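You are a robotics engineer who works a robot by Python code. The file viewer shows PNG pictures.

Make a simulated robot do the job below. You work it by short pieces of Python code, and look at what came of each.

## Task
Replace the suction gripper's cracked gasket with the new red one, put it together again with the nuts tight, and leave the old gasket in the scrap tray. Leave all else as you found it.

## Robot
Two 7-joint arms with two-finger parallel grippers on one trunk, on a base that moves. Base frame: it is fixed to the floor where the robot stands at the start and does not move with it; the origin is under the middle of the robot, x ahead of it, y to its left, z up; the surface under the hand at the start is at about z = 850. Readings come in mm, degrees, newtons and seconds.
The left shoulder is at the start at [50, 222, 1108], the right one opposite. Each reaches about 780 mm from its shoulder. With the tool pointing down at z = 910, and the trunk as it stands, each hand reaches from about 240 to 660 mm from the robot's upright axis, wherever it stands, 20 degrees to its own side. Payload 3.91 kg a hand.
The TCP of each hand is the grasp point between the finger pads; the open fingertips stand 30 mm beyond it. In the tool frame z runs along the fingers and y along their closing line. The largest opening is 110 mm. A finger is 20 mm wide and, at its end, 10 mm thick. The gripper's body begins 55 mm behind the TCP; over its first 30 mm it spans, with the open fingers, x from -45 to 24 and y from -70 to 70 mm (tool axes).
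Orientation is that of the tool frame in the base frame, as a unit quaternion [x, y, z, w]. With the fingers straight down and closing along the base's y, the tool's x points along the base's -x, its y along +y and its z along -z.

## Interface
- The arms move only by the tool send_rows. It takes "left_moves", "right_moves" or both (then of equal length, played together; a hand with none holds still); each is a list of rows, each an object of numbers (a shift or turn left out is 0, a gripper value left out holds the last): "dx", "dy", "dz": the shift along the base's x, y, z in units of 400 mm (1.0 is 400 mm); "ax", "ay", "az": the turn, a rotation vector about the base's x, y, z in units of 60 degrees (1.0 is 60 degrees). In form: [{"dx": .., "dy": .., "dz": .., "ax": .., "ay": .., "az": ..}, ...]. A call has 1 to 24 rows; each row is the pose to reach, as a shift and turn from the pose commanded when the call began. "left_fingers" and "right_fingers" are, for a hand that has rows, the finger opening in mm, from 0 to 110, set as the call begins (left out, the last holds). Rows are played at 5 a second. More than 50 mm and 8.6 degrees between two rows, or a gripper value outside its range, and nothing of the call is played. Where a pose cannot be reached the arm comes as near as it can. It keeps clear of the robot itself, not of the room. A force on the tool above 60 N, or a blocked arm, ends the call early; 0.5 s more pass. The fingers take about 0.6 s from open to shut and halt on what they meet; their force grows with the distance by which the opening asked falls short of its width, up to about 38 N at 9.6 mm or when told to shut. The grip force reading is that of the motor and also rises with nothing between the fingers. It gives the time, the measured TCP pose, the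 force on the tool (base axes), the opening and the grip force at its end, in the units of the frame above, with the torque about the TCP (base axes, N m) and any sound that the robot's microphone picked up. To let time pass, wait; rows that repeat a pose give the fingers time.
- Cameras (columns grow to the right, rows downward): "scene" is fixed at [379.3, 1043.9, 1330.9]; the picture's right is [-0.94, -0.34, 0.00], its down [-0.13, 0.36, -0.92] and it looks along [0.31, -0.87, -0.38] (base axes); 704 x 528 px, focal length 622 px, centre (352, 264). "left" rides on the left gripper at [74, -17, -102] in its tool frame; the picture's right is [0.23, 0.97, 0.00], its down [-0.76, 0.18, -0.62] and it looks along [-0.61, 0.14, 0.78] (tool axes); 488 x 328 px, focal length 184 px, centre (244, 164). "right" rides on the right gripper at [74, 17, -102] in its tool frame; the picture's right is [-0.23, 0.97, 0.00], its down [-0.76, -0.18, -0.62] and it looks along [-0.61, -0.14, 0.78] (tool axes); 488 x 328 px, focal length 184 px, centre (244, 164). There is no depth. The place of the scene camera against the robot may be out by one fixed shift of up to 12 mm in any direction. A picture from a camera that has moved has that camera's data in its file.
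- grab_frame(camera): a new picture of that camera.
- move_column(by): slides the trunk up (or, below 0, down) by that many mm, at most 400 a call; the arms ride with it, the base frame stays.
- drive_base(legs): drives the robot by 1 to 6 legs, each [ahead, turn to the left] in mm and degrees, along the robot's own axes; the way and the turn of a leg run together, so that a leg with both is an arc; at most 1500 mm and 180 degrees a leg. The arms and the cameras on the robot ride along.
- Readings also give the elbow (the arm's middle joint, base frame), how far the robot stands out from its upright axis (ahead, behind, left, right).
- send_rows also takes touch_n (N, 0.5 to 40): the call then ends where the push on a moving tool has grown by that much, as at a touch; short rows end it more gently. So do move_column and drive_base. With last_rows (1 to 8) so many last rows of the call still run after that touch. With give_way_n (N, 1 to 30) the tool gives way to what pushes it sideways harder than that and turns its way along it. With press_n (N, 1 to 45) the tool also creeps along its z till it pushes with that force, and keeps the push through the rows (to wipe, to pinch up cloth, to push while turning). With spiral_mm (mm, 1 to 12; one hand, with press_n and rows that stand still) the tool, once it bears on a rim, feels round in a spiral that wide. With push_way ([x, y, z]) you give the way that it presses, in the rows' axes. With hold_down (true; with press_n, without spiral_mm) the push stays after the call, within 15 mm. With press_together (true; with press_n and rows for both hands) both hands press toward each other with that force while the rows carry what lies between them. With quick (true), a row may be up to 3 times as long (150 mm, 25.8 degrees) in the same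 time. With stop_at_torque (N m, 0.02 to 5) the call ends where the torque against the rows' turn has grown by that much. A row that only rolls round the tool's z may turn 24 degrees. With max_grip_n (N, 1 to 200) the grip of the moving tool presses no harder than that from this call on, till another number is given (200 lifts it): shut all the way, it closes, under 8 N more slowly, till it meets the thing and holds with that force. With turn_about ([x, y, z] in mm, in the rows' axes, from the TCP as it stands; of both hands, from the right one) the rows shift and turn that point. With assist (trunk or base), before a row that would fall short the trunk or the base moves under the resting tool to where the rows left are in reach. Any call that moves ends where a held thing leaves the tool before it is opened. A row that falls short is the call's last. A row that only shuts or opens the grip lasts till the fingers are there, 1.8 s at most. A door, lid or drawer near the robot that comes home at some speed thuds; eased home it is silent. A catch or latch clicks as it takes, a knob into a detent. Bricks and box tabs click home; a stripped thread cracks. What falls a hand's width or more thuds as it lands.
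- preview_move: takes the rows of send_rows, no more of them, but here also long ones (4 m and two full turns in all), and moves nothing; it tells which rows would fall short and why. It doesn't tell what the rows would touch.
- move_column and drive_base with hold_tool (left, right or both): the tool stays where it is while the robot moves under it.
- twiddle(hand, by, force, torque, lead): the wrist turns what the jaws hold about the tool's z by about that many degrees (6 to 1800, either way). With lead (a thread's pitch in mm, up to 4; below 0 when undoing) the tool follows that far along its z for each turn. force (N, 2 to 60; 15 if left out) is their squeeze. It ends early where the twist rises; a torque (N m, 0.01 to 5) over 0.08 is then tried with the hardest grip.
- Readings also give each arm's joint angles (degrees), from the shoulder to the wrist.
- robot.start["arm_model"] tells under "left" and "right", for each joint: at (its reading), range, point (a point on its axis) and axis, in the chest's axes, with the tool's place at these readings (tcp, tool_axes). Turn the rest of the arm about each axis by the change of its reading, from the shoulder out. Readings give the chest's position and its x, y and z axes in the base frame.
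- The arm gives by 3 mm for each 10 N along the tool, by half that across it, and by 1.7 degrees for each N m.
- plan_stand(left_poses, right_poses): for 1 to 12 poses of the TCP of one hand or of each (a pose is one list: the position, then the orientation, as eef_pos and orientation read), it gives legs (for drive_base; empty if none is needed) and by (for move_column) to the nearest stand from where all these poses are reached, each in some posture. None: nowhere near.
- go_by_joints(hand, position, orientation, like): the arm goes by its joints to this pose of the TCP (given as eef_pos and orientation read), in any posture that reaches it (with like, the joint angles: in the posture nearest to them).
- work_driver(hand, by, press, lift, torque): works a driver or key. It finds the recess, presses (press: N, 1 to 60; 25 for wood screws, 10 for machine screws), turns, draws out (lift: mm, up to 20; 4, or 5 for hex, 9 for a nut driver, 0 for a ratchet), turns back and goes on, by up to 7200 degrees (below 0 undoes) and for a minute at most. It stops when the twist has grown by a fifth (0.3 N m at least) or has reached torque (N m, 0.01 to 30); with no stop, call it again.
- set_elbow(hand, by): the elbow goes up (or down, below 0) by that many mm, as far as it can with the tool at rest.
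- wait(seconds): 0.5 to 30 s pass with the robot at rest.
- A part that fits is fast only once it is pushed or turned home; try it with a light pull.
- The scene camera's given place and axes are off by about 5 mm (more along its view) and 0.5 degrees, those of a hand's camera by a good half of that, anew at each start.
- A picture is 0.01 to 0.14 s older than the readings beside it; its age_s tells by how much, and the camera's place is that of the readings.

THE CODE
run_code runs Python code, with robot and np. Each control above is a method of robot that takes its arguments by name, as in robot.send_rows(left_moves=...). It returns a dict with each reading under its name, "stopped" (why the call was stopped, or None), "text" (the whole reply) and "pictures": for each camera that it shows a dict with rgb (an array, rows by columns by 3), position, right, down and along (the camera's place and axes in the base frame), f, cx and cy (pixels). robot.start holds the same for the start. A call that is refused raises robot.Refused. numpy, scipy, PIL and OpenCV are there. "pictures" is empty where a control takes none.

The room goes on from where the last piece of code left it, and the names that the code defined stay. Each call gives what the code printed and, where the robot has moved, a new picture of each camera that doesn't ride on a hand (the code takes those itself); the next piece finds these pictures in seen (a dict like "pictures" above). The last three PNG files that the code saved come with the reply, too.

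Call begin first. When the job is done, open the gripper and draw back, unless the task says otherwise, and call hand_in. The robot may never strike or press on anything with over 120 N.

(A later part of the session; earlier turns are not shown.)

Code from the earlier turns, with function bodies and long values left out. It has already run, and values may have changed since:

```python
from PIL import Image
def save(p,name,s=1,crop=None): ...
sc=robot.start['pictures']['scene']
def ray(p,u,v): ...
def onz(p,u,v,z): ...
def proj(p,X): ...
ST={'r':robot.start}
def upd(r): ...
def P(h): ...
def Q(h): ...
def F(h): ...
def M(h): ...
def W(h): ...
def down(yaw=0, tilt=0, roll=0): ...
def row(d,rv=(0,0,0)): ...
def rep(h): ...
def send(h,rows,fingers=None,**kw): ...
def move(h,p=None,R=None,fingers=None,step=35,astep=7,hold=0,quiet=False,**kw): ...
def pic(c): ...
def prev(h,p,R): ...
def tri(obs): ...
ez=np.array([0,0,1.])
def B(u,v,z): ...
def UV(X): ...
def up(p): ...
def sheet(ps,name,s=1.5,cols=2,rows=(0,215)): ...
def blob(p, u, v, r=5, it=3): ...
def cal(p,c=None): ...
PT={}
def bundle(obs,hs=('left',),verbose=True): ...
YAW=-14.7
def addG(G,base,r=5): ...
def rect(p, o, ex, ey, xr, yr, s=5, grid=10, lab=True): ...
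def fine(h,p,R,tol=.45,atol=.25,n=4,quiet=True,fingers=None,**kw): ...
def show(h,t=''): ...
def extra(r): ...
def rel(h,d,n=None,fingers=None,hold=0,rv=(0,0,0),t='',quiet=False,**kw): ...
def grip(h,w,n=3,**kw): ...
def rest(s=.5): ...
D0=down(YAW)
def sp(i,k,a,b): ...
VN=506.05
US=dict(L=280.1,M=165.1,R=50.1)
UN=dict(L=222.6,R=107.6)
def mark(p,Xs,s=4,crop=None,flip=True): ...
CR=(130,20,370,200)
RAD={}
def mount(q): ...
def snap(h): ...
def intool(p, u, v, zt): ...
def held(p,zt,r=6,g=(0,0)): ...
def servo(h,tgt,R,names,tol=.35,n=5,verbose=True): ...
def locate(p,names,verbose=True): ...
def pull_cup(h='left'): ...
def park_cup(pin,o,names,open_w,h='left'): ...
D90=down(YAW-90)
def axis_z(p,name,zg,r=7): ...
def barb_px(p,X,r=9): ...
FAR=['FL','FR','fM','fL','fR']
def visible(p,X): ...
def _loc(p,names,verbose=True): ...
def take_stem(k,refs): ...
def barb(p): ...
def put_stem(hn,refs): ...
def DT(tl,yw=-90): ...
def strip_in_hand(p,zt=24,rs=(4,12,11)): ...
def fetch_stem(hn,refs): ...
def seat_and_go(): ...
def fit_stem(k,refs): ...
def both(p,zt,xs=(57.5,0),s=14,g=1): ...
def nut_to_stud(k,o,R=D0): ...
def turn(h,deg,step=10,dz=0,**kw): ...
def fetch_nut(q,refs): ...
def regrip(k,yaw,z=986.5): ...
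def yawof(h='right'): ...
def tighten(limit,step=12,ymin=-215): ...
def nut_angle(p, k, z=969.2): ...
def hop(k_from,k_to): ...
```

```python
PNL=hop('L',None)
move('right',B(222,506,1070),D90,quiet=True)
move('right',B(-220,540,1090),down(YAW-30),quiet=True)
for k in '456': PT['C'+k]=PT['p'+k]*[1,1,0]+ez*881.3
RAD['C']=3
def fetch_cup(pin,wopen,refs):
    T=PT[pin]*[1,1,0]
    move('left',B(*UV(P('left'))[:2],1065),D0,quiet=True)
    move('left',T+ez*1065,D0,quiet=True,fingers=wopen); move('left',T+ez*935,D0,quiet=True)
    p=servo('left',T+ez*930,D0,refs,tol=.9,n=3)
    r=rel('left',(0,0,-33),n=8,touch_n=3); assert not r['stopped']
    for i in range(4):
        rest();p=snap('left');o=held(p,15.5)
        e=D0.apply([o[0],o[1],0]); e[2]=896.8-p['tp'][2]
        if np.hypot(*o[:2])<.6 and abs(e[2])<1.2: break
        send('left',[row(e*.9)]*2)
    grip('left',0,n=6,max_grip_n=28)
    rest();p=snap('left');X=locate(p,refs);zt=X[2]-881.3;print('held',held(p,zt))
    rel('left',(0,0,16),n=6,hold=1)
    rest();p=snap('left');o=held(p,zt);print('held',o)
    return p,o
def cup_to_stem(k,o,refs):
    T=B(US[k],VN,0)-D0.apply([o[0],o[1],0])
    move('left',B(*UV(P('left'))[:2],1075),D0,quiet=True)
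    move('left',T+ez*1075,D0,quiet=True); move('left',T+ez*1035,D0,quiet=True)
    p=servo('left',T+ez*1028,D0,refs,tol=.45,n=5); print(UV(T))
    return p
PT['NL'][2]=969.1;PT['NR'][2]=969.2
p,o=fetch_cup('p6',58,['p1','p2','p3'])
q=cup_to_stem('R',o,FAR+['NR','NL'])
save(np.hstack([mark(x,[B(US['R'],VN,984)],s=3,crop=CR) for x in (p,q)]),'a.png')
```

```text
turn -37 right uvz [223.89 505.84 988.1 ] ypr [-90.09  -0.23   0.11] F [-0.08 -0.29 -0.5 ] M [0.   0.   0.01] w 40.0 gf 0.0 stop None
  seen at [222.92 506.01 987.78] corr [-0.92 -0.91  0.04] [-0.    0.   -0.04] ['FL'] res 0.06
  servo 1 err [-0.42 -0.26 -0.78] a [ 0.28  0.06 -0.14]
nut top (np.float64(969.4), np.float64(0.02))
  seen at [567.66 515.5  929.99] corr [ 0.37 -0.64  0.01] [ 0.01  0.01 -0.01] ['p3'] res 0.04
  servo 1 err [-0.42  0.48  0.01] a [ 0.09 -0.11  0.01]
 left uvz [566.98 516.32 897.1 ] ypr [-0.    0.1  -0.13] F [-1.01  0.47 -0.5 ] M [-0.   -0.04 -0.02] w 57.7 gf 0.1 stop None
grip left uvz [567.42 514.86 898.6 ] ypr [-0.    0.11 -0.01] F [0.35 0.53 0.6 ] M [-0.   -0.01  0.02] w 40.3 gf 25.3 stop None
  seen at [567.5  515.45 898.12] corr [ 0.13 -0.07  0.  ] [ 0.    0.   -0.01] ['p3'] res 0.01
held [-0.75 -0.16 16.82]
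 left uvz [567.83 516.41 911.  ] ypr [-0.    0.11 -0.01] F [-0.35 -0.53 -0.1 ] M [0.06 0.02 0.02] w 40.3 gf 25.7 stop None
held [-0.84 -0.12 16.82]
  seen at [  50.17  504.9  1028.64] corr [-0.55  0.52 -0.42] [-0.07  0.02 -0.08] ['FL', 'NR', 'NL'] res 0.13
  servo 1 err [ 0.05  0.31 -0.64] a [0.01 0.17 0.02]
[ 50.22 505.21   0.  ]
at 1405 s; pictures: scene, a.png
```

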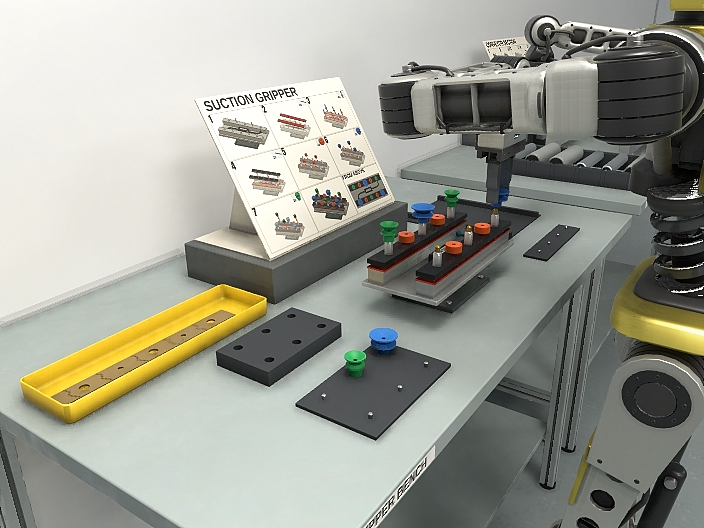

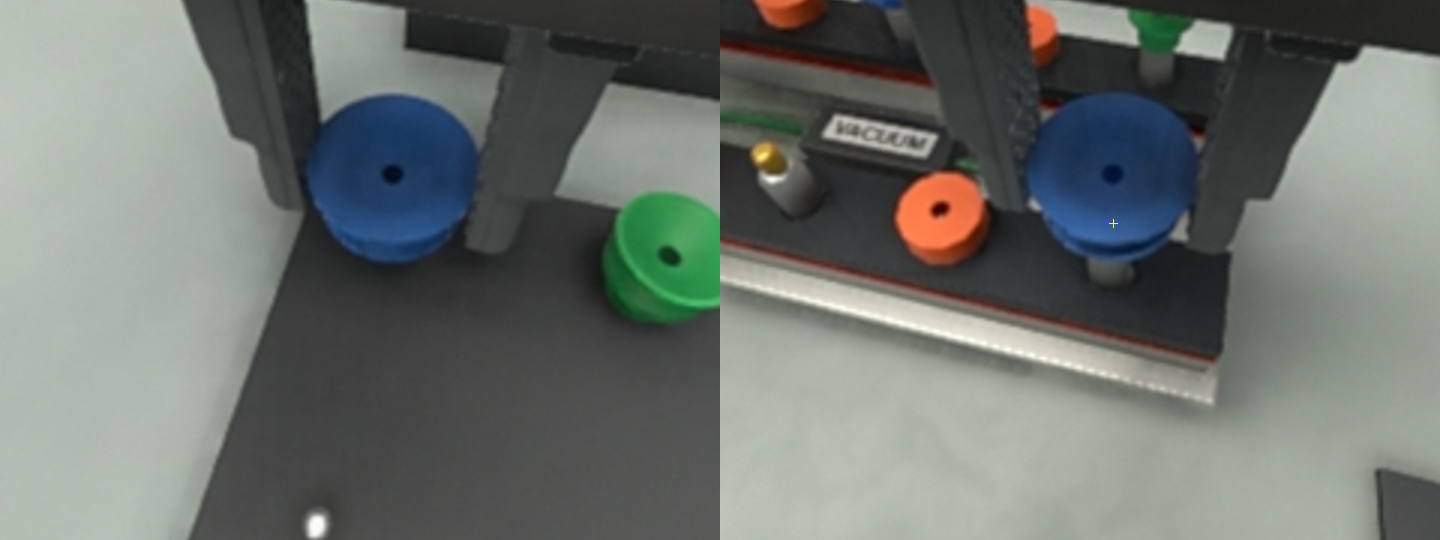

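```python
r=rel('left',(0,.3,-17),n=17,touch_n=3)
rest();p=snap('left');locate(p,FAR+['NR','NL']);print(held(p,16.8))
```

```text
left uvz [  50.91  504.6  1020.6 ] ypr [-0.   -0.11  0.01] F [ 0.12 -0.34  0.  ] M [ 0.01 -0.01  0.01] w 40.3 gf 25.6 stop stopped in row 11 (left hand): the force on the tool changed by as much as was asked; the commanded pose now lies on the row's line, as far along as the tool got
  >> stopped in row 11 (left hand): the force on the tool changed by as much as was asked; the commanded pose now lies on the row's line, as far along as the tool got
  seen at [  50.47  504.95 1022.1 ] corr [-0.56  0.71 -0.49] [-0.08  0.01 -0.07] ['NR', 'NL'] res 0.3
[-0.89 -0.16 16.8 ]
at 1409 s; pictures: scene
```

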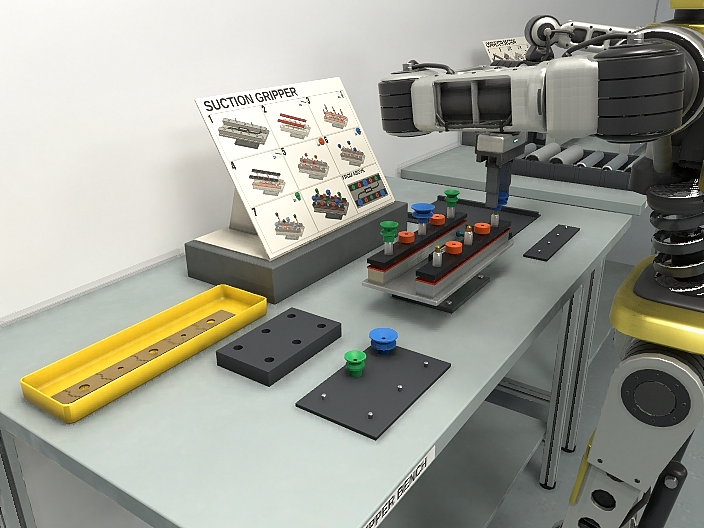

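```python
for i in range(6):
    r=rel('left',(0,0,-1.5),n=2,hold=2)
    if F('left')[2]>16: break
p=snap('left');locate(p,FAR+['NR','NL']);print(held(p,16.8))
save(mark(p,[PT['nR']],s=4,crop=CR),'a.png')
save(pic('scene'),'b.png',10,(455,170,535,250))
```

```text
left uvz [  51.2   504.11 1019.1 ] ypr [-0.   -0.23  0.03] F [-1.06  0.28  0.  ] M [-0.05  0.01  0.  ] w 40.3 gf 25.6 stop None
 left uvz [  50.13  504.39 1019.2 ] ypr [-0.   -0.11  0.01] F [-0.31  0.39  0.4 ] M [-0.   -0.04  0.02] w 40.3 gf 25.5 stop None
 left uvz [  51.23  504.62 1017.6 ] ypr [-0.   -0.24 -0.08] F [-2.68  0.81  0.8 ] M [-0.06 -0.05 -0.01] w 40.3 gf 25.5 stop None
 left uvz [  51.79  504.78 1014.7 ] ypr [-0.   -0.23  0.03] F [-0.12 -0.07 -0.3 ] M [ 0.   -0.03 -0.01] w 40.3 gf 25.8 stop None
 left uvz [  50.84  504.72 1015.3 ] ypr [-0.   -0.23  0.03] F [ 0.05 -0.22 -0.1 ] M [ 0.   -0.02  0.  ] w 40.3 gf 25.7 stop None
 left uvz [  50.29  504.97 1011.9 ] ypr [-0.   -0.23  0.03] F [0.22 0.05 0.5 ] M [-0.   -0.04 -0.01] w 40.3 gf 25.1 stop None
  seen at [  50.59  505.25 1012.75] corr [ 0.71  1.04 -0.03] [-0.02 -0.   -0.04] ['NR', 'NL'] res 0.19
[-0.92 -0.16 16.8 ]
at 1414 s; pictures: scene, a.png, b.png
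```

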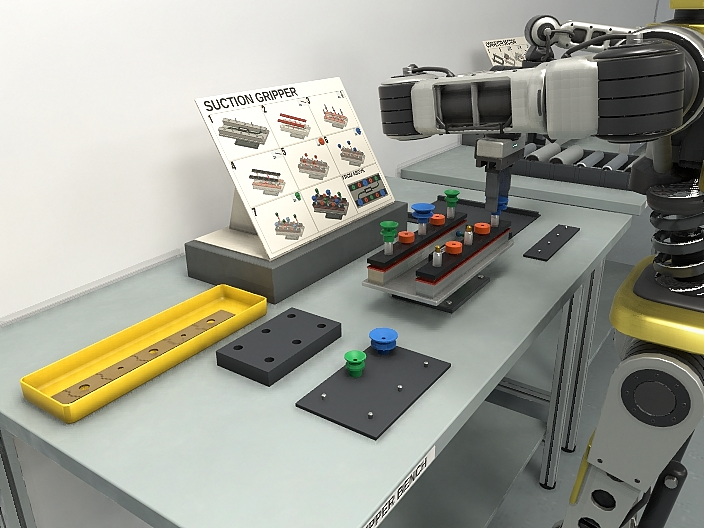

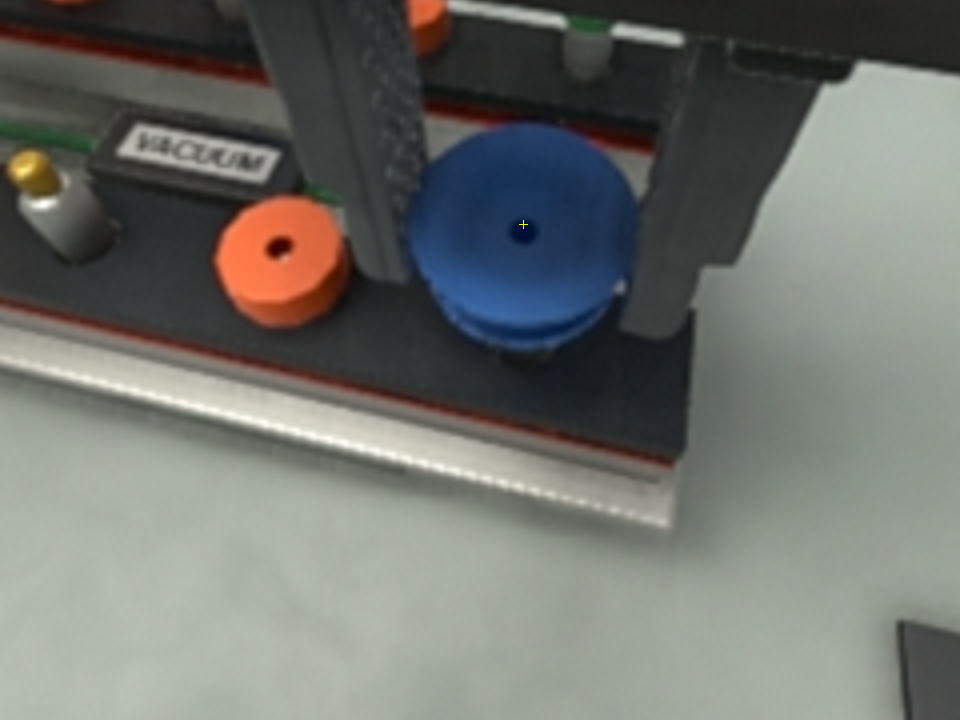

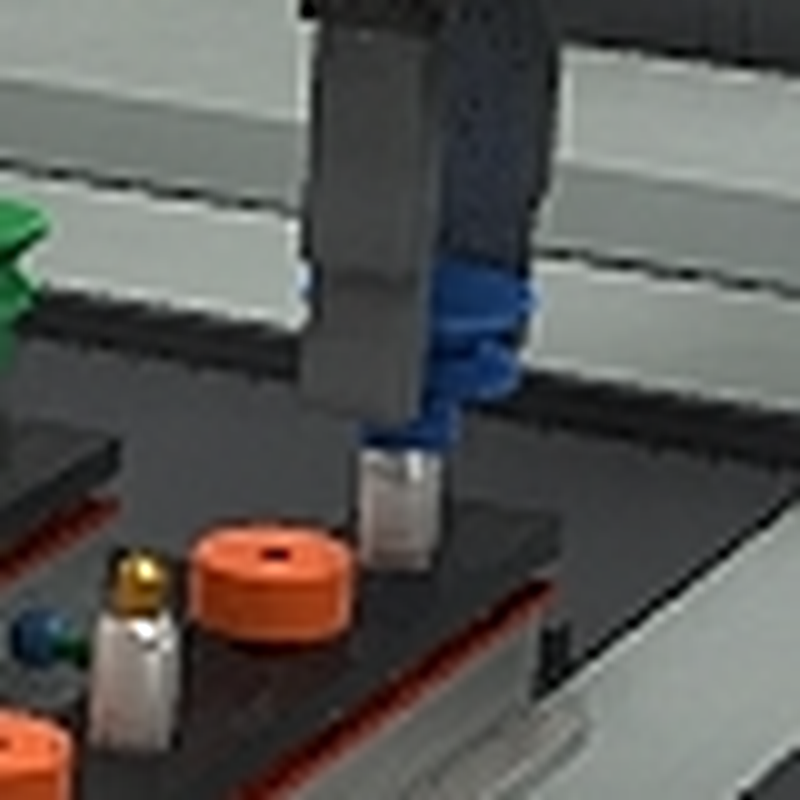

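```python
for i in range(7):
    r=rel('left',(0,0,-1.3),n=2,hold=2)
    if F('left')[2]>16: break
p=snap('left');locate(p,FAR+['NR','NL']);print(held(p,16.8))
```

```text
left uvz [  50.12  505.53 1011.4 ] ypr [-0.   -0.11  0.01] F [-0.48  0.13  2.8 ] M [ 0.06 -0.02 -0.03] w 40.3 gf 25.7 stop None
  >> heard: snap
 left uvz [  50.12  505.53 1011.4 ] ypr [-0.   -0.11  0.01] F [ 0.61 -0.06  4.6 ] M [-0.01  0.   -0.04] w 40.3 gf 25.4 stop None
 left uvz [  50.1   505.43 1011.4 ] ypr [-0.   -0.23  0.03] F [2.2  1.28 6.9 ] M [ 0.02  0.04 -0.03] w 40.3 gf 25.0 stop None
 left uvz [  50.1   505.43 1011.4 ] ypr [-0.   -0.23  0.03] F [1.44 0.76 8.6 ] M [-0.01  0.07 -0.02] w 40.3 gf 24.7 stop None
 left uvz [  50.1   505.43 1011.4 ] ypr [ 0.11 -0.37 -0.18] F [ 0.48  3.39 13.5 ] M [ 0.02  0.05 -0.01] w 40.3 gf 25.5 stop None
 left uvz [  50.1   505.43 1011.4 ] ypr [ 0.11 -0.36 -0.07] F [ 2.76  1.45 14.9 ] M [0.02 0.1  0.03] w 40.3 gf 25.4 stop None
 left uvz [  50.    505.46 1011.4 ] ypr [ 0.11 -0.47 -0.06] F [ 3.01  0.45 20.1 ] M [-0.    0.15  0.  ] w 40.3 gf 25.3 stop None
  seen at [  50.53  505.96 1012.08] corr [ 0.46  0.49 -0.06] [-0.02 -0.   -0.07] ['NR', 'NL'] res 0.16
[-0.79 -0.17 16.8 ]
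at 1420 s; pictures: scene
```

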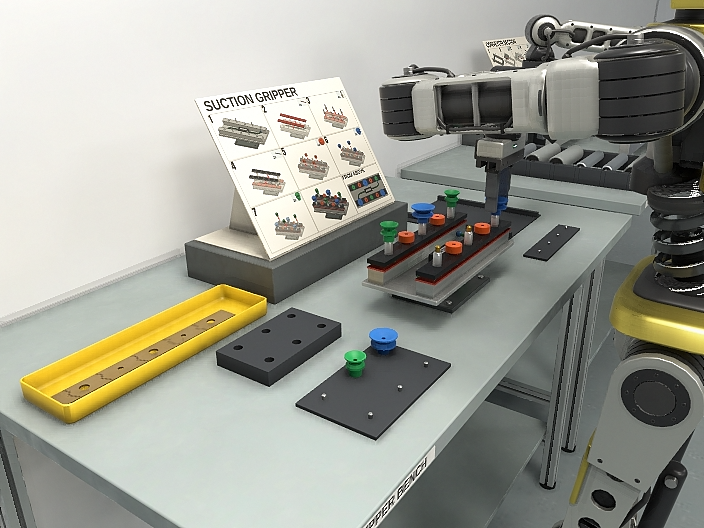

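```python
def ease_and_release(wopen):
    for i in range(8):
        f=F('left')[2]
        if f<-1.5: break
        rel('left',(0,0,min(3,max(.7,f/3.3))),n=2,hold=2)
    if F('left')[2]<-1: rel('left',(0,0,-.7),n=1,hold=1)
    grip('left',wopen); rel('left',(0,0,45),n=5)
ease_and_release(58)
rest();p=snap('left');locate(p,FAR+['NR','NL']);print('cup hole',axis_z(p,'nR',997,r=6))
p,o=fetch_cup('p4',58,['p1','p2','p3','p6'])
q=cup_to_stem('L',o,FAR+['NR','NL','p1','p2','p4'])
save(np.hstack([mark(x,[B(US['L'],VN,984)],s=3,crop=CR) for x in (p,q)]),'a.png')
```

```text
left uvz [  50.03  505.55 1011.4 ] ypr [-0.   -0.36 -0.07] F [ 1.62 -0.12 12.6 ] M [0.01 0.04 0.  ] w 40.3 gf 24.9 stop None
 left uvz [  50.12  505.53 1011.4 ] ypr [-0.   -0.37 -0.18] F [-1.4   0.99  6.5 ] M [-0.03  0.01  0.02] w 40.3 gf 25.7 stop None
 left uvz [  50.1   505.43 1011.4 ] ypr [-0.   -0.45  0.06] F [-2.48  1.99  2.3 ] M [-0.05 -0.02  0.04] w 40.3 gf 25.6 stop None
 left uvz [  50.1   505.43 1011.4 ] ypr [-0.   -0.34  0.04] F [-1.3   2.93 -0.1 ] M [-0.06 -0.   -0.01] w 40.3 gf 25.6 stop None
 left uvz [  50.19  505.41 1011.4 ] ypr [-0.   -0.24 -0.08] F [-2.06  2.4  -0.7 ] M [-0.03  0.01 -0.01] w 40.3 gf 25.6 stop None
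 left uvz [  50.22  505.5  1011.4 ] ypr [-0.   -0.24 -0.08] F [-1.92  1.74 -5.5 ] M [-0.06 -0.06  0.02] w 40.3 gf 25.0 stop None
 left uvz [  50.12  505.53 1011.4 ] ypr [-0.12 -0.13 -0.1 ] F [ 0.17 -0.15 -2.9 ] M [ 0.03 -0.02 -0.01] w 40.3 gf 25.2 stop None
grip left uvz [  50.89  504.5  1014.  ] ypr [-0.12 -0.13 -0.1 ] F [-0.46 -0.19  0.5 ] M [-0.03  0.05 -0.02] w 58.1 gf 0.0 stop None
 left uvz [  51.72  504.9  1058.  ] ypr [-0.12 -0.13 -0.1 ] F [-0.35 -0.53 -0.2 ] M [ 0.02 -0.01  0.02] w 58.1 gf 0.2 stop None
  seen at [  51.29  506.12 1058.34] corr [ 0.23  0.79 -0.15] [-0.06 -0.    0.02] ['FL', 'FR', 'fL', 'fR', 'NR', 'NL'] res 0.18
cup hole (np.float64(997.1), np.float64(0.21))
  seen at [423.88 516.61 930.73] corr [-0.35  0.24 -0.11] [-0.03 -0.02  0.  ] ['p1', 'p2', 'p3', 'p6'] res 0.37
  servo 1 err [-0.48  0.05 -0.73] a [-0.32 -0.08  0.02]
 left uvz [425.33 516.27 896.6 ] ypr [-0.    0.14  0.21] F [-0.34  0.29  0.  ] M [0.01 0.04 0.04] w 58.1 gf 0.0 stop None
grip left uvz [422.2  516.57 897.1 ] ypr [-0.12  0.24  0.08] F [0.34 0.12 0.3 ] M [-0.02 -0.03  0.  ] w 40.7 gf 22.7 stop None
  seen at [422.68 516.08 896.11] corr [ 0.65 -0.39 -0.39] [-0.07 -0.03  0.03] ['p1', 'p2', 'p3', 'p6'] res 0.53
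held [-1.15 -0.22 14.81]
 left uvz [423.36 517.82 912.2 ] ypr [-0.    0.29  0.43] F [0.66 0.55 0.  ] M [0.03 0.   0.01] w 40.7 gf 22.9 stop None
held [-1.16 -0.24 14.81]
  seen at [ 280.37  505.07 1027.97] corr [0.17 0.38 0.44] [-0.02 -0.01 -0.02] ['FR', 'NR', 'NL', 'p1', 'p2', 'p4'] res 0.23
  servo 4 err [-0.03 -0.17  0.03] a [0.19 0.04 0.09]
[280.34 504.89   0.  ]
at 1455 s; pictures: scene, a.png
```

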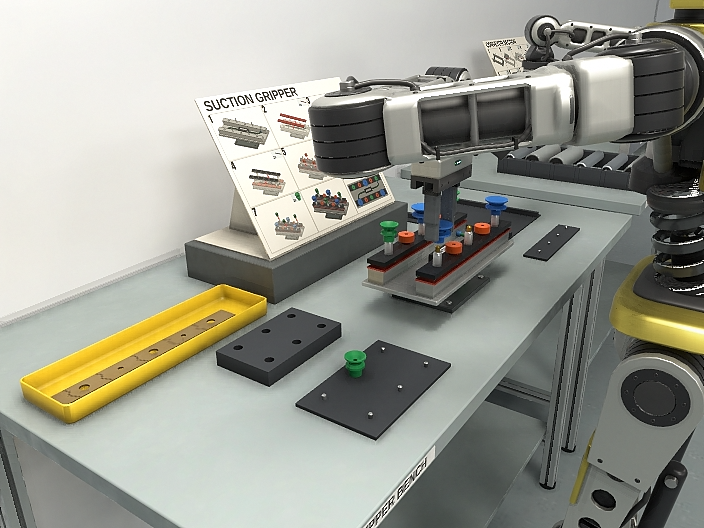

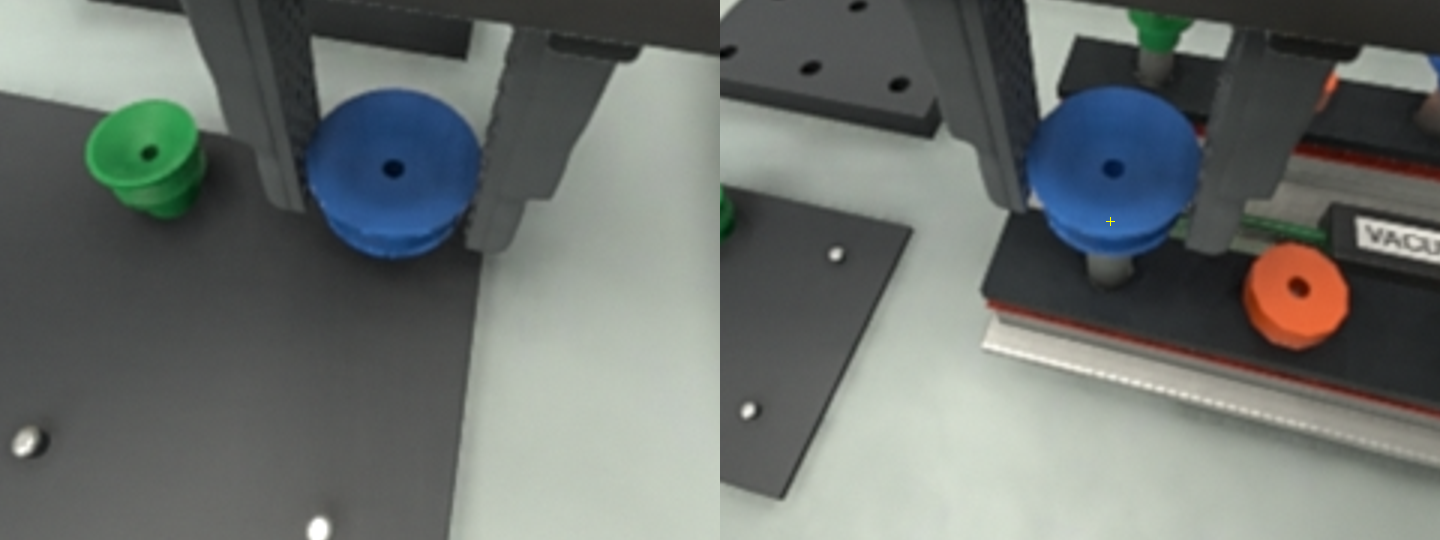

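```python
def push_home(zt,refs):
    for i in range(3):
        r=rel('left',(0,0,-(P('left')[2]-(997.3+zt)+3)),n=18,touch_n=4)
        if P('left')[2]<997.3+zt+1.5: break
    if P('left')[2]>997.3+zt+2.5: print('not down');return False
    for i in range(8):
        r=rel('left',(0,0,-1.5),n=2,hold=2)
        if F('left')[2]>11: break
    p=snap('left');locate(p,refs);print(held(p,zt));return True
ok=push_home(14.8,['NL','NR','p1','p2','p4'])
```

```text
left uvz [ 281.78  505.44 1010.3 ] ypr [-0.12 -0.13 -0.1 ] F [ 0.36 -0.2   3.2 ] M [ 0.06  0.09 -0.01] w 40.7 gf 22.7 stop None
  >> heard: snap
 left uvz [ 281.86  505.73 1010.5 ] ypr [-0.   -0.34  0.04] F [1.24 0.4  7.7 ] M [0.02 0.14 0.  ] w 40.7 gf 23.8 stop None
 left uvz [ 281.86  505.73 1010.5 ] ypr [-0.   -0.34  0.04] F [1.47 0.86 9.6 ] M [-0.    0.15  0.  ] w 40.7 gf 22.9 stop None
 left uvz [ 281.76  505.76 1010.5 ] ypr [-0.01 -0.33  0.16] F [ 1.75  0.37 12.9 ] M [ 0.01  0.18 -0.02] w 40.7 gf 23.1 stop None
  seen at [ 280.56  505.19 1010.78] corr [-0.6   0.41  0.02] [-0.01 -0.   -0.01] ['NL', 'p1', 'p2', 'p4'] res 0.25
[-1.1  -0.21 14.8 ]
at 1462 s; pictures: scene
```

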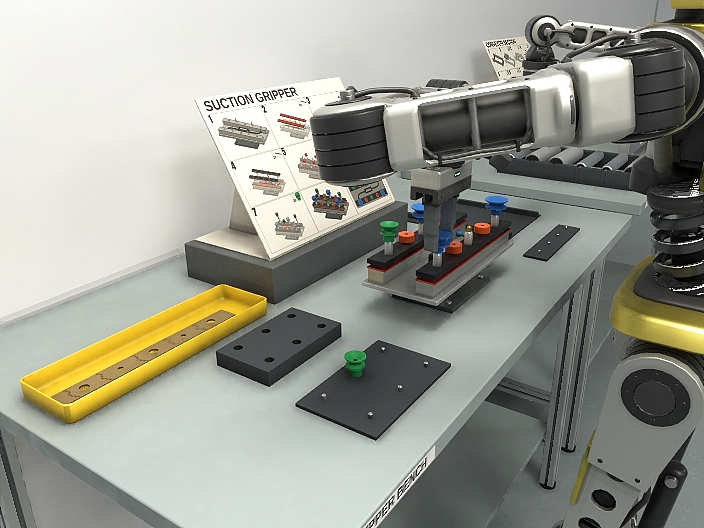

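```python
def ease_and_release(wopen):
    for i in range(9):
        f=F('left')[2]
        if f<-.8: break
        rel('left',(0,0,min(3,max(.55,f/3.5))),n=2,hold=2)
    grip('left',wopen); rel('left',(0,0,45),n=5)
ease_and_release(58)
rest();p=snap('left');locate(p,FAR+['NR','NL']);print('cup hole',axis_z(p,'nL',997,r=6))
p,o=fetch_cup('p5',46,['p1','p2','p3','p4','p6'])
q=cup_to_stem('M',o,FAR+['NR','NL','nL','nR'])
save(np.hstack([mark(x,[B(US['M'],VN,984)],s=3,crop=CR) for x in (p,q)]),'a.png')
```

```text
left uvz [ 281.76  505.76 1010.5 ] ypr [ 0.11 -0.34  0.04] F [1.52 1.05 4.5 ] M [-0.02  0.15  0.01] w 40.7 gf 22.9 stop None
 left uvz [ 281.76  505.76 1010.5 ] ypr [ 0.11 -0.34  0.04] F [0.36 1.35 3.5 ] M [-0.04  0.17  0.02] w 40.7 gf 22.7 stop None
 left uvz [ 281.76  505.76 1010.5 ] ypr [ 0.11 -0.23  0.03] F [0.19 1.5  3.4 ] M [0.   0.12 0.02] w 40.7 gf 23.4 stop None
 left uvz [ 281.74  505.66 1010.5 ] ypr [ 0.11 -0.23  0.03] F [ 1.87  1.99 -0.1 ] M [-0.04  0.15  0.02] w 40.7 gf 23.3 stop None
 left uvz [ 281.76  505.76 1010.5 ] ypr [-0.   -0.08  0.24] F [-0.82  0.42 -3.2 ] M [-0.04  0.13  0.02] w 40.7 gf 22.4 stop None
grip left uvz [ 280.51  506.5  1011.5 ] ypr [-0.   -0.08  0.24] F [0.13 0.9  0.2 ] M [0.03 0.   0.02] w 58.4 gf 0.1 stop None
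 left uvz [ 280.11  503.4  1056.6 ] ypr [-0.   -0.08  0.24] F [-0.4  -0.72  1.1 ] M [ 0.01 -0.    0.  ] w 58.4 gf 0.1 stop None
  seen at [ 280.2   504.28 1056.87] corr [-0.42  0.25  0.11] [-0.03  0.01  0.01] ['FR', 'fM', 'fL', 'fR', 'NR', 'NL'] res 0.19
cup hole (np.float64(997.6), np.float64(0.25))
  seen at [494.93 516.44 929.93] corr [ 1.08  0.24 -0.32] [ 0.   -0.01  0.07] ['p2', 'p3', 'p4', 'p6'] res 0.22
  servo 1 err [ 0.51 -0.09  0.07] a [-0.01 -0.09 -0.23]
 left uvz [494.97 516.92 895.7 ] ypr [0.22 0.13 0.1 ] F [-0.39  0.1  -1.  ] M [ 0.01 -0.    0.  ] w 46.3 gf 0.1 stop None
grip left uvz [495.48 516.89 897.5 ] ypr [0.22 0.01 0.11] F [-0.07  0.12  1.1 ] M [-0.03  0.01  0.  ] w 28.2 gf 25.0 stop None
  seen at [495.67 516.6  897.18] corr [ 0.7  -0.   -0.04] [-0.01 -0.01  0.12] ['p2', 'p3', 'p4', 'p6'] res 0.29
held [ 1.12  0.66 15.88]
 left uvz [496.62 516.49 912.7 ] ypr [0.22 0.01 0.11] F [ 0.14 -0.24  0.5 ] M [-0.02  0.01 -0.01] w 28.2 gf 25.1 stop None
held [-0.51 -0.37 15.88]
  seen at [ 165.82  505.02 1028.78] corr [ 0.13  0.36 -0.49] [ 0.01  0.01 -0.05] ['NR', 'NL', 'nL', 'nR'] res 0.21
  servo 4 err [-0.35  0.52 -0.78] a [-0.12 -0.12  0.07]
[165.47 505.54   0.  ]
at 1496 s; pictures: scene, a.png
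```

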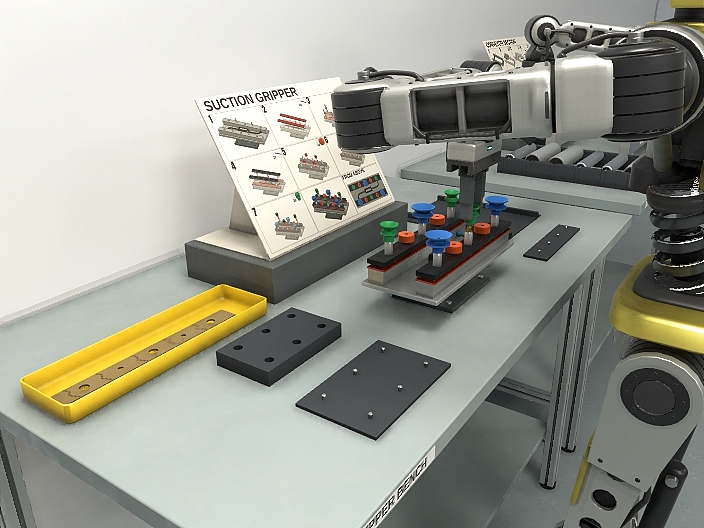

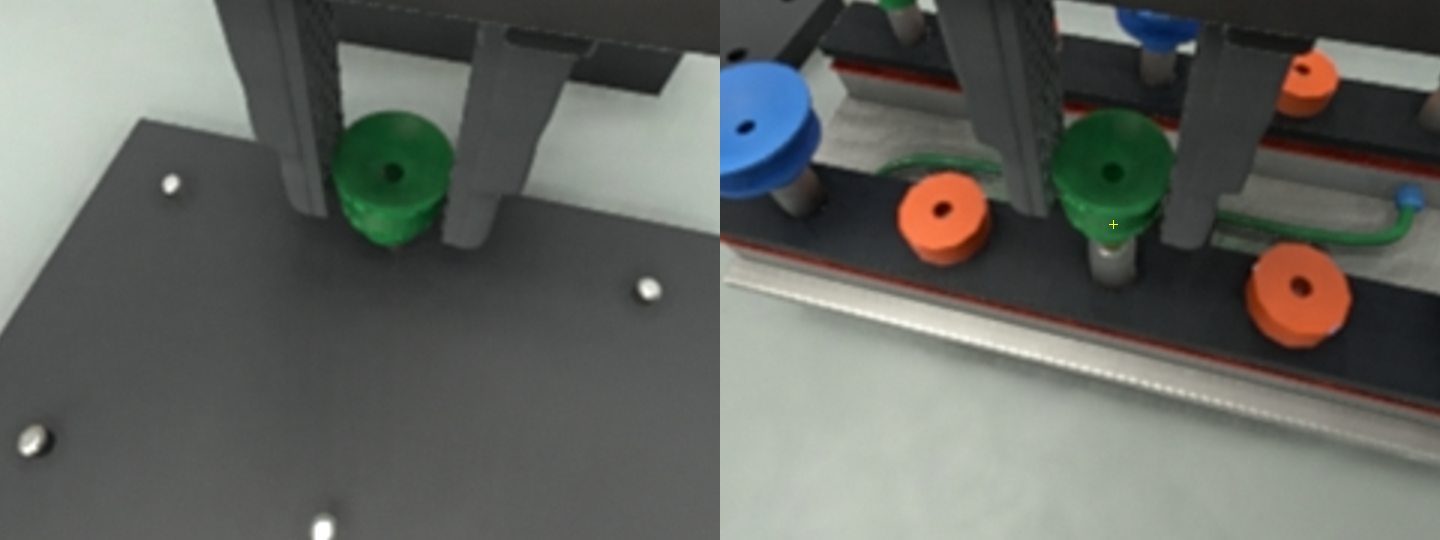

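```python
print(held(q,15.5))
rel('left',(-.3,.3,-1),n=1,hold=1)
ok=push_home(15.3,['NL','NR','nL','nR'])
```

```text
[-0.4  -0.16 15.5 ]
 left uvz [ 164.89  505.19 1027.3 ] ypr [-0.12  0.13  0.1 ] F [-0.82  0.01 -0.3 ] M [-0.01 -0.02 -0.02] w 28.2 gf 25.4 stop None
 left uvz [ 166.54  505.17 1012.2 ] ypr [-0.12  0.11 -0.01] F [ 0.14 -0.24 -2.6 ] M [-0.   -0.12  0.  ] w 28.2 gf 25.4 stop stopped in row 18 (left hand): the force on the tool changed by as much as was asked; the commanded pose now lies on the row's line, as far along as the tool got
  >> heard: snap | stopped in row 18 (left hand): the force on the tool changed by as much as was asked; the commanded pose now lies on the row's line, as far along as the tool got
 left uvz [ 166.52  505.08 1012.2 ] ypr [-0.12  0.11 -0.01] F [ 1.41  2.63 -2.  ] M [-0.05 -0.06 -0.02] w 28.2 gf 25.7 stop None
 left uvz [ 166.52  505.08 1012.2 ] ypr [-0.12  0.    0.  ] F [1.84 1.48 0.8 ] M [-0.05 -0.06  0.01] w 28.2 gf 25.4 stop None
 left uvz [ 166.59  504.95 1012.2 ] ypr [-0.12 -0.11  0.01] F [0.48 3.39 2.9 ] M [-0.03 -0.07 -0.02] w 28.2 gf 25.5 stop None
 left uvz [ 166.71  505.03 1012.2 ] ypr [-0.12 -0.14 -0.21] F [0.25 0.55 8.3 ] M [ 0.   -0.11 -0.04] w 28.2 gf 25.4 stop None
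 left uvz [ 166.69  504.93 1012.2 ] ypr [-0.12 -0.24 -0.08] F [ 1.07  2.51 11.3 ] M [ 0.   -0.03  0.01] w 28.2 gf 25.7 stop None
  seen at [ 165.29  505.62 1011.95] corr [-0.49  0.95 -0.14] [-0.02  0.02 -0.  ] ['NL', 'NR', 'nL', 'nR'] res 0.2
[-0.22 -0.1  15.3 ]
at 1505 s; pictures: scene
```

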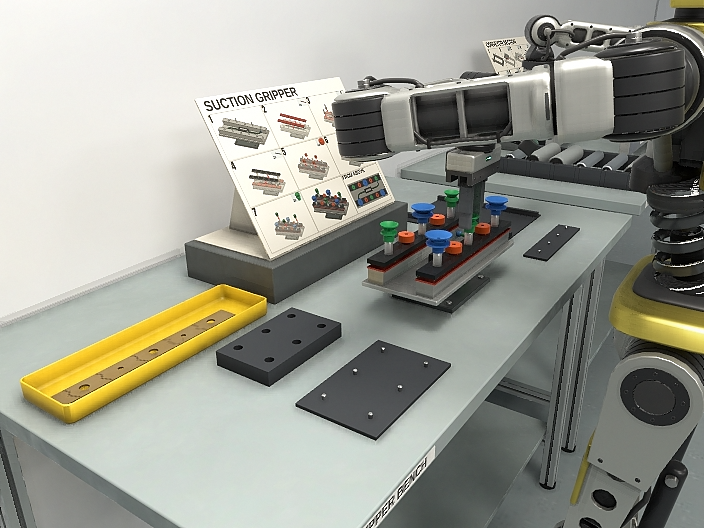

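```python
ease_and_release(46)
move('left',B(165,506,1080),D0,quiet=True,fingers=110)
FIN=[]
for (u,v,z,yw) in [(165,520,1085,0),(165,520,1085,-50),(240,520,1085,-80),(90,520,1085,30)]:
    move('left',B(u,v,z),down(YAW+yw),quiet=True,hold=1);rest();q=snap('left');locate(q,FAR,verbose=False);FIN.append(q)
for n in ['nL','NL','nM','NR','nR']:
    ob=[]
    for q in FIN:
        u,v=proj(q['fix'],PT[n])
        if 8<u<480 and v>8 and visible(q,PT[n]): ob.append((q['fix'],*blob(q,u,v,6)))
    if len(ob)>1:
        X,e=tri(ob);print(n,UV(X),len(ob),np.abs(e).max())
move('left',B(470,480,1180),D0,quiet=True)
move('right',B(-140,480,1180),D0,quiet=True,fingers=110)
s=pic('scene')
cr=(350,170,590,320)
Image.fromarray(np.vstack([np.array(Image.fromarray(x['rgb']).crop(cr).resize((960,600),Image.LANCZOS)) for x in (sc,s)])).save('a.png')
sheet(FIN,'b.png')
```

```text
left uvz [ 166.61  505.05 1012.2 ] ypr [-0.  0.  0.] F [2.73 1.35 4.2 ] M [-0.01 -0.09 -0.02] w 28.2 gf 25.3 stop None
 left uvz [ 166.61  505.05 1012.2 ] ypr [-0.    0.1  -0.13] F [1.47 1.27 2.7 ] M [ 0.02 -0.11 -0.05] w 28.2 gf 25.2 stop None
 left uvz [ 166.59  504.95 1012.2 ] ypr [-0.    0.11 -0.01] F [2.01 1.75 2.4 ] M [-0.   -0.09 -0.01] w 28.2 gf 25.2 stop None
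 left uvz [ 166.59  504.95 1012.2 ] ypr [-0.    0.1  -0.13] F [-0.46  1.78  2.6 ] M [-0.02 -0.1  -0.02] w 28.2 gf 25.5 stop None
 left uvz [ 166.59  504.95 1012.2 ] ypr [-0.    0.1  -0.13] F [-0.25  3.37  0.3 ] M [-0.05 -0.1  -0.01] w 28.2 gf 25.6 stop None
 left uvz [ 166.59  504.95 1012.2 ] ypr [-0.    0.1  -0.13] F [-0.23  3.06 -5.9 ] M [-0.08 -0.16  0.  ] w 28.2 gf 25.2 stop None
grip left uvz [ 165.47  505.04 1016.7 ] ypr [-0.    0.1  -0.13] F [0.22 0.46 0.2 ] M [0.   0.01 0.01] w 46.3 gf 0.1 stop None
 left uvz [ 164.8   505.22 1056.7 ] ypr [-0.    0.1  -0.13] F [ 0.1  -0.03  0.  ] M [0.01 0.02 0.  ] w 46.3 gf 0.0 stop None
nL [280.51 505.41 997.19] 2 0.0
NL [222.71 505.84 969.77] 3 0.3
nM [165.26 505.61 997.17] 4 0.3
NR [107.51 506.11 969.65] 4 0.2
nR [ 50.37 505.31 997.98] 2 0.0
at 1530 s; pictures: scene, a.png, b.png
```

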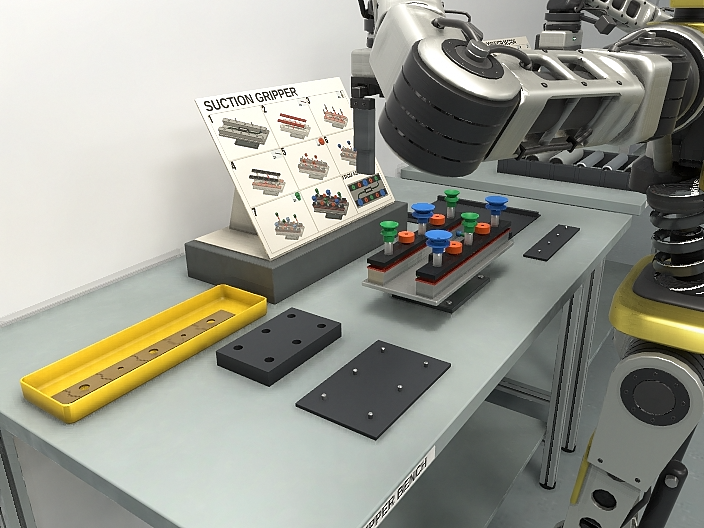

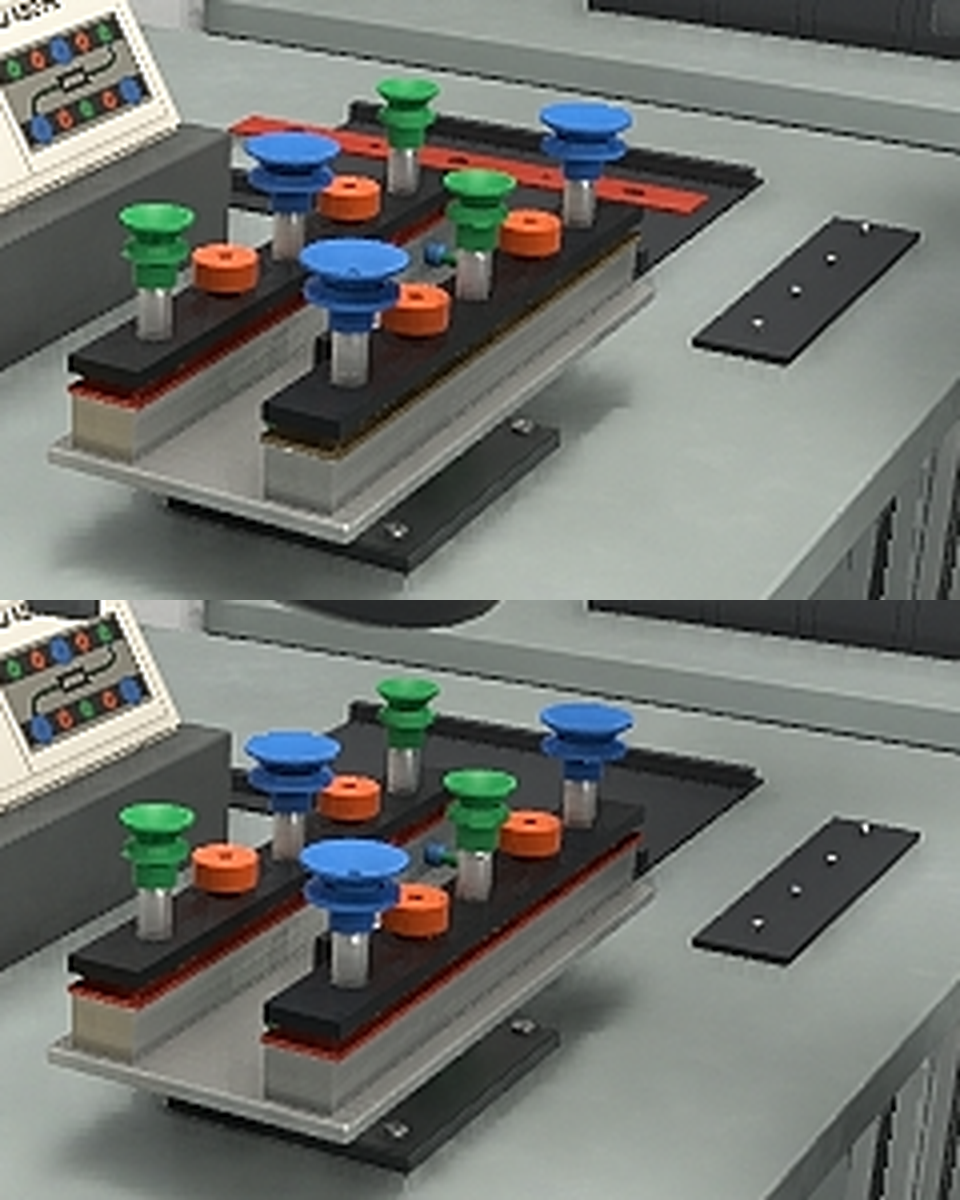

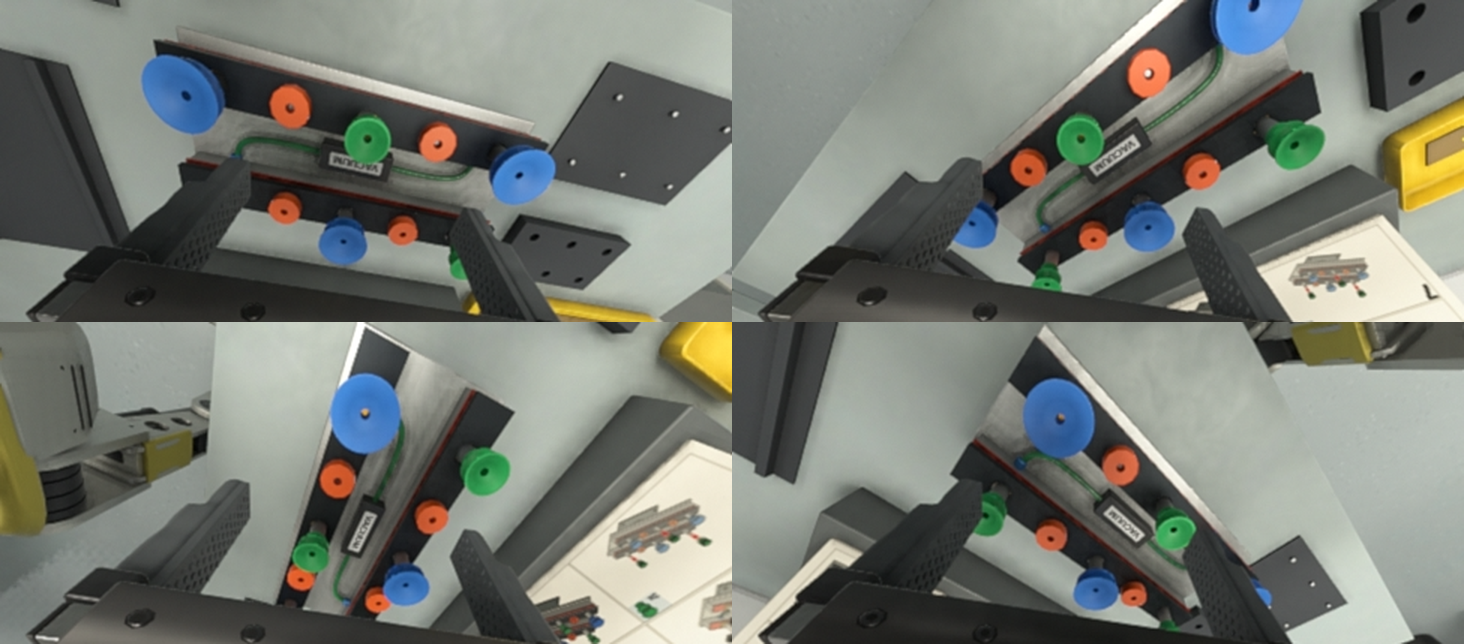

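Request:
hand_in()

```text
Handed in.
```

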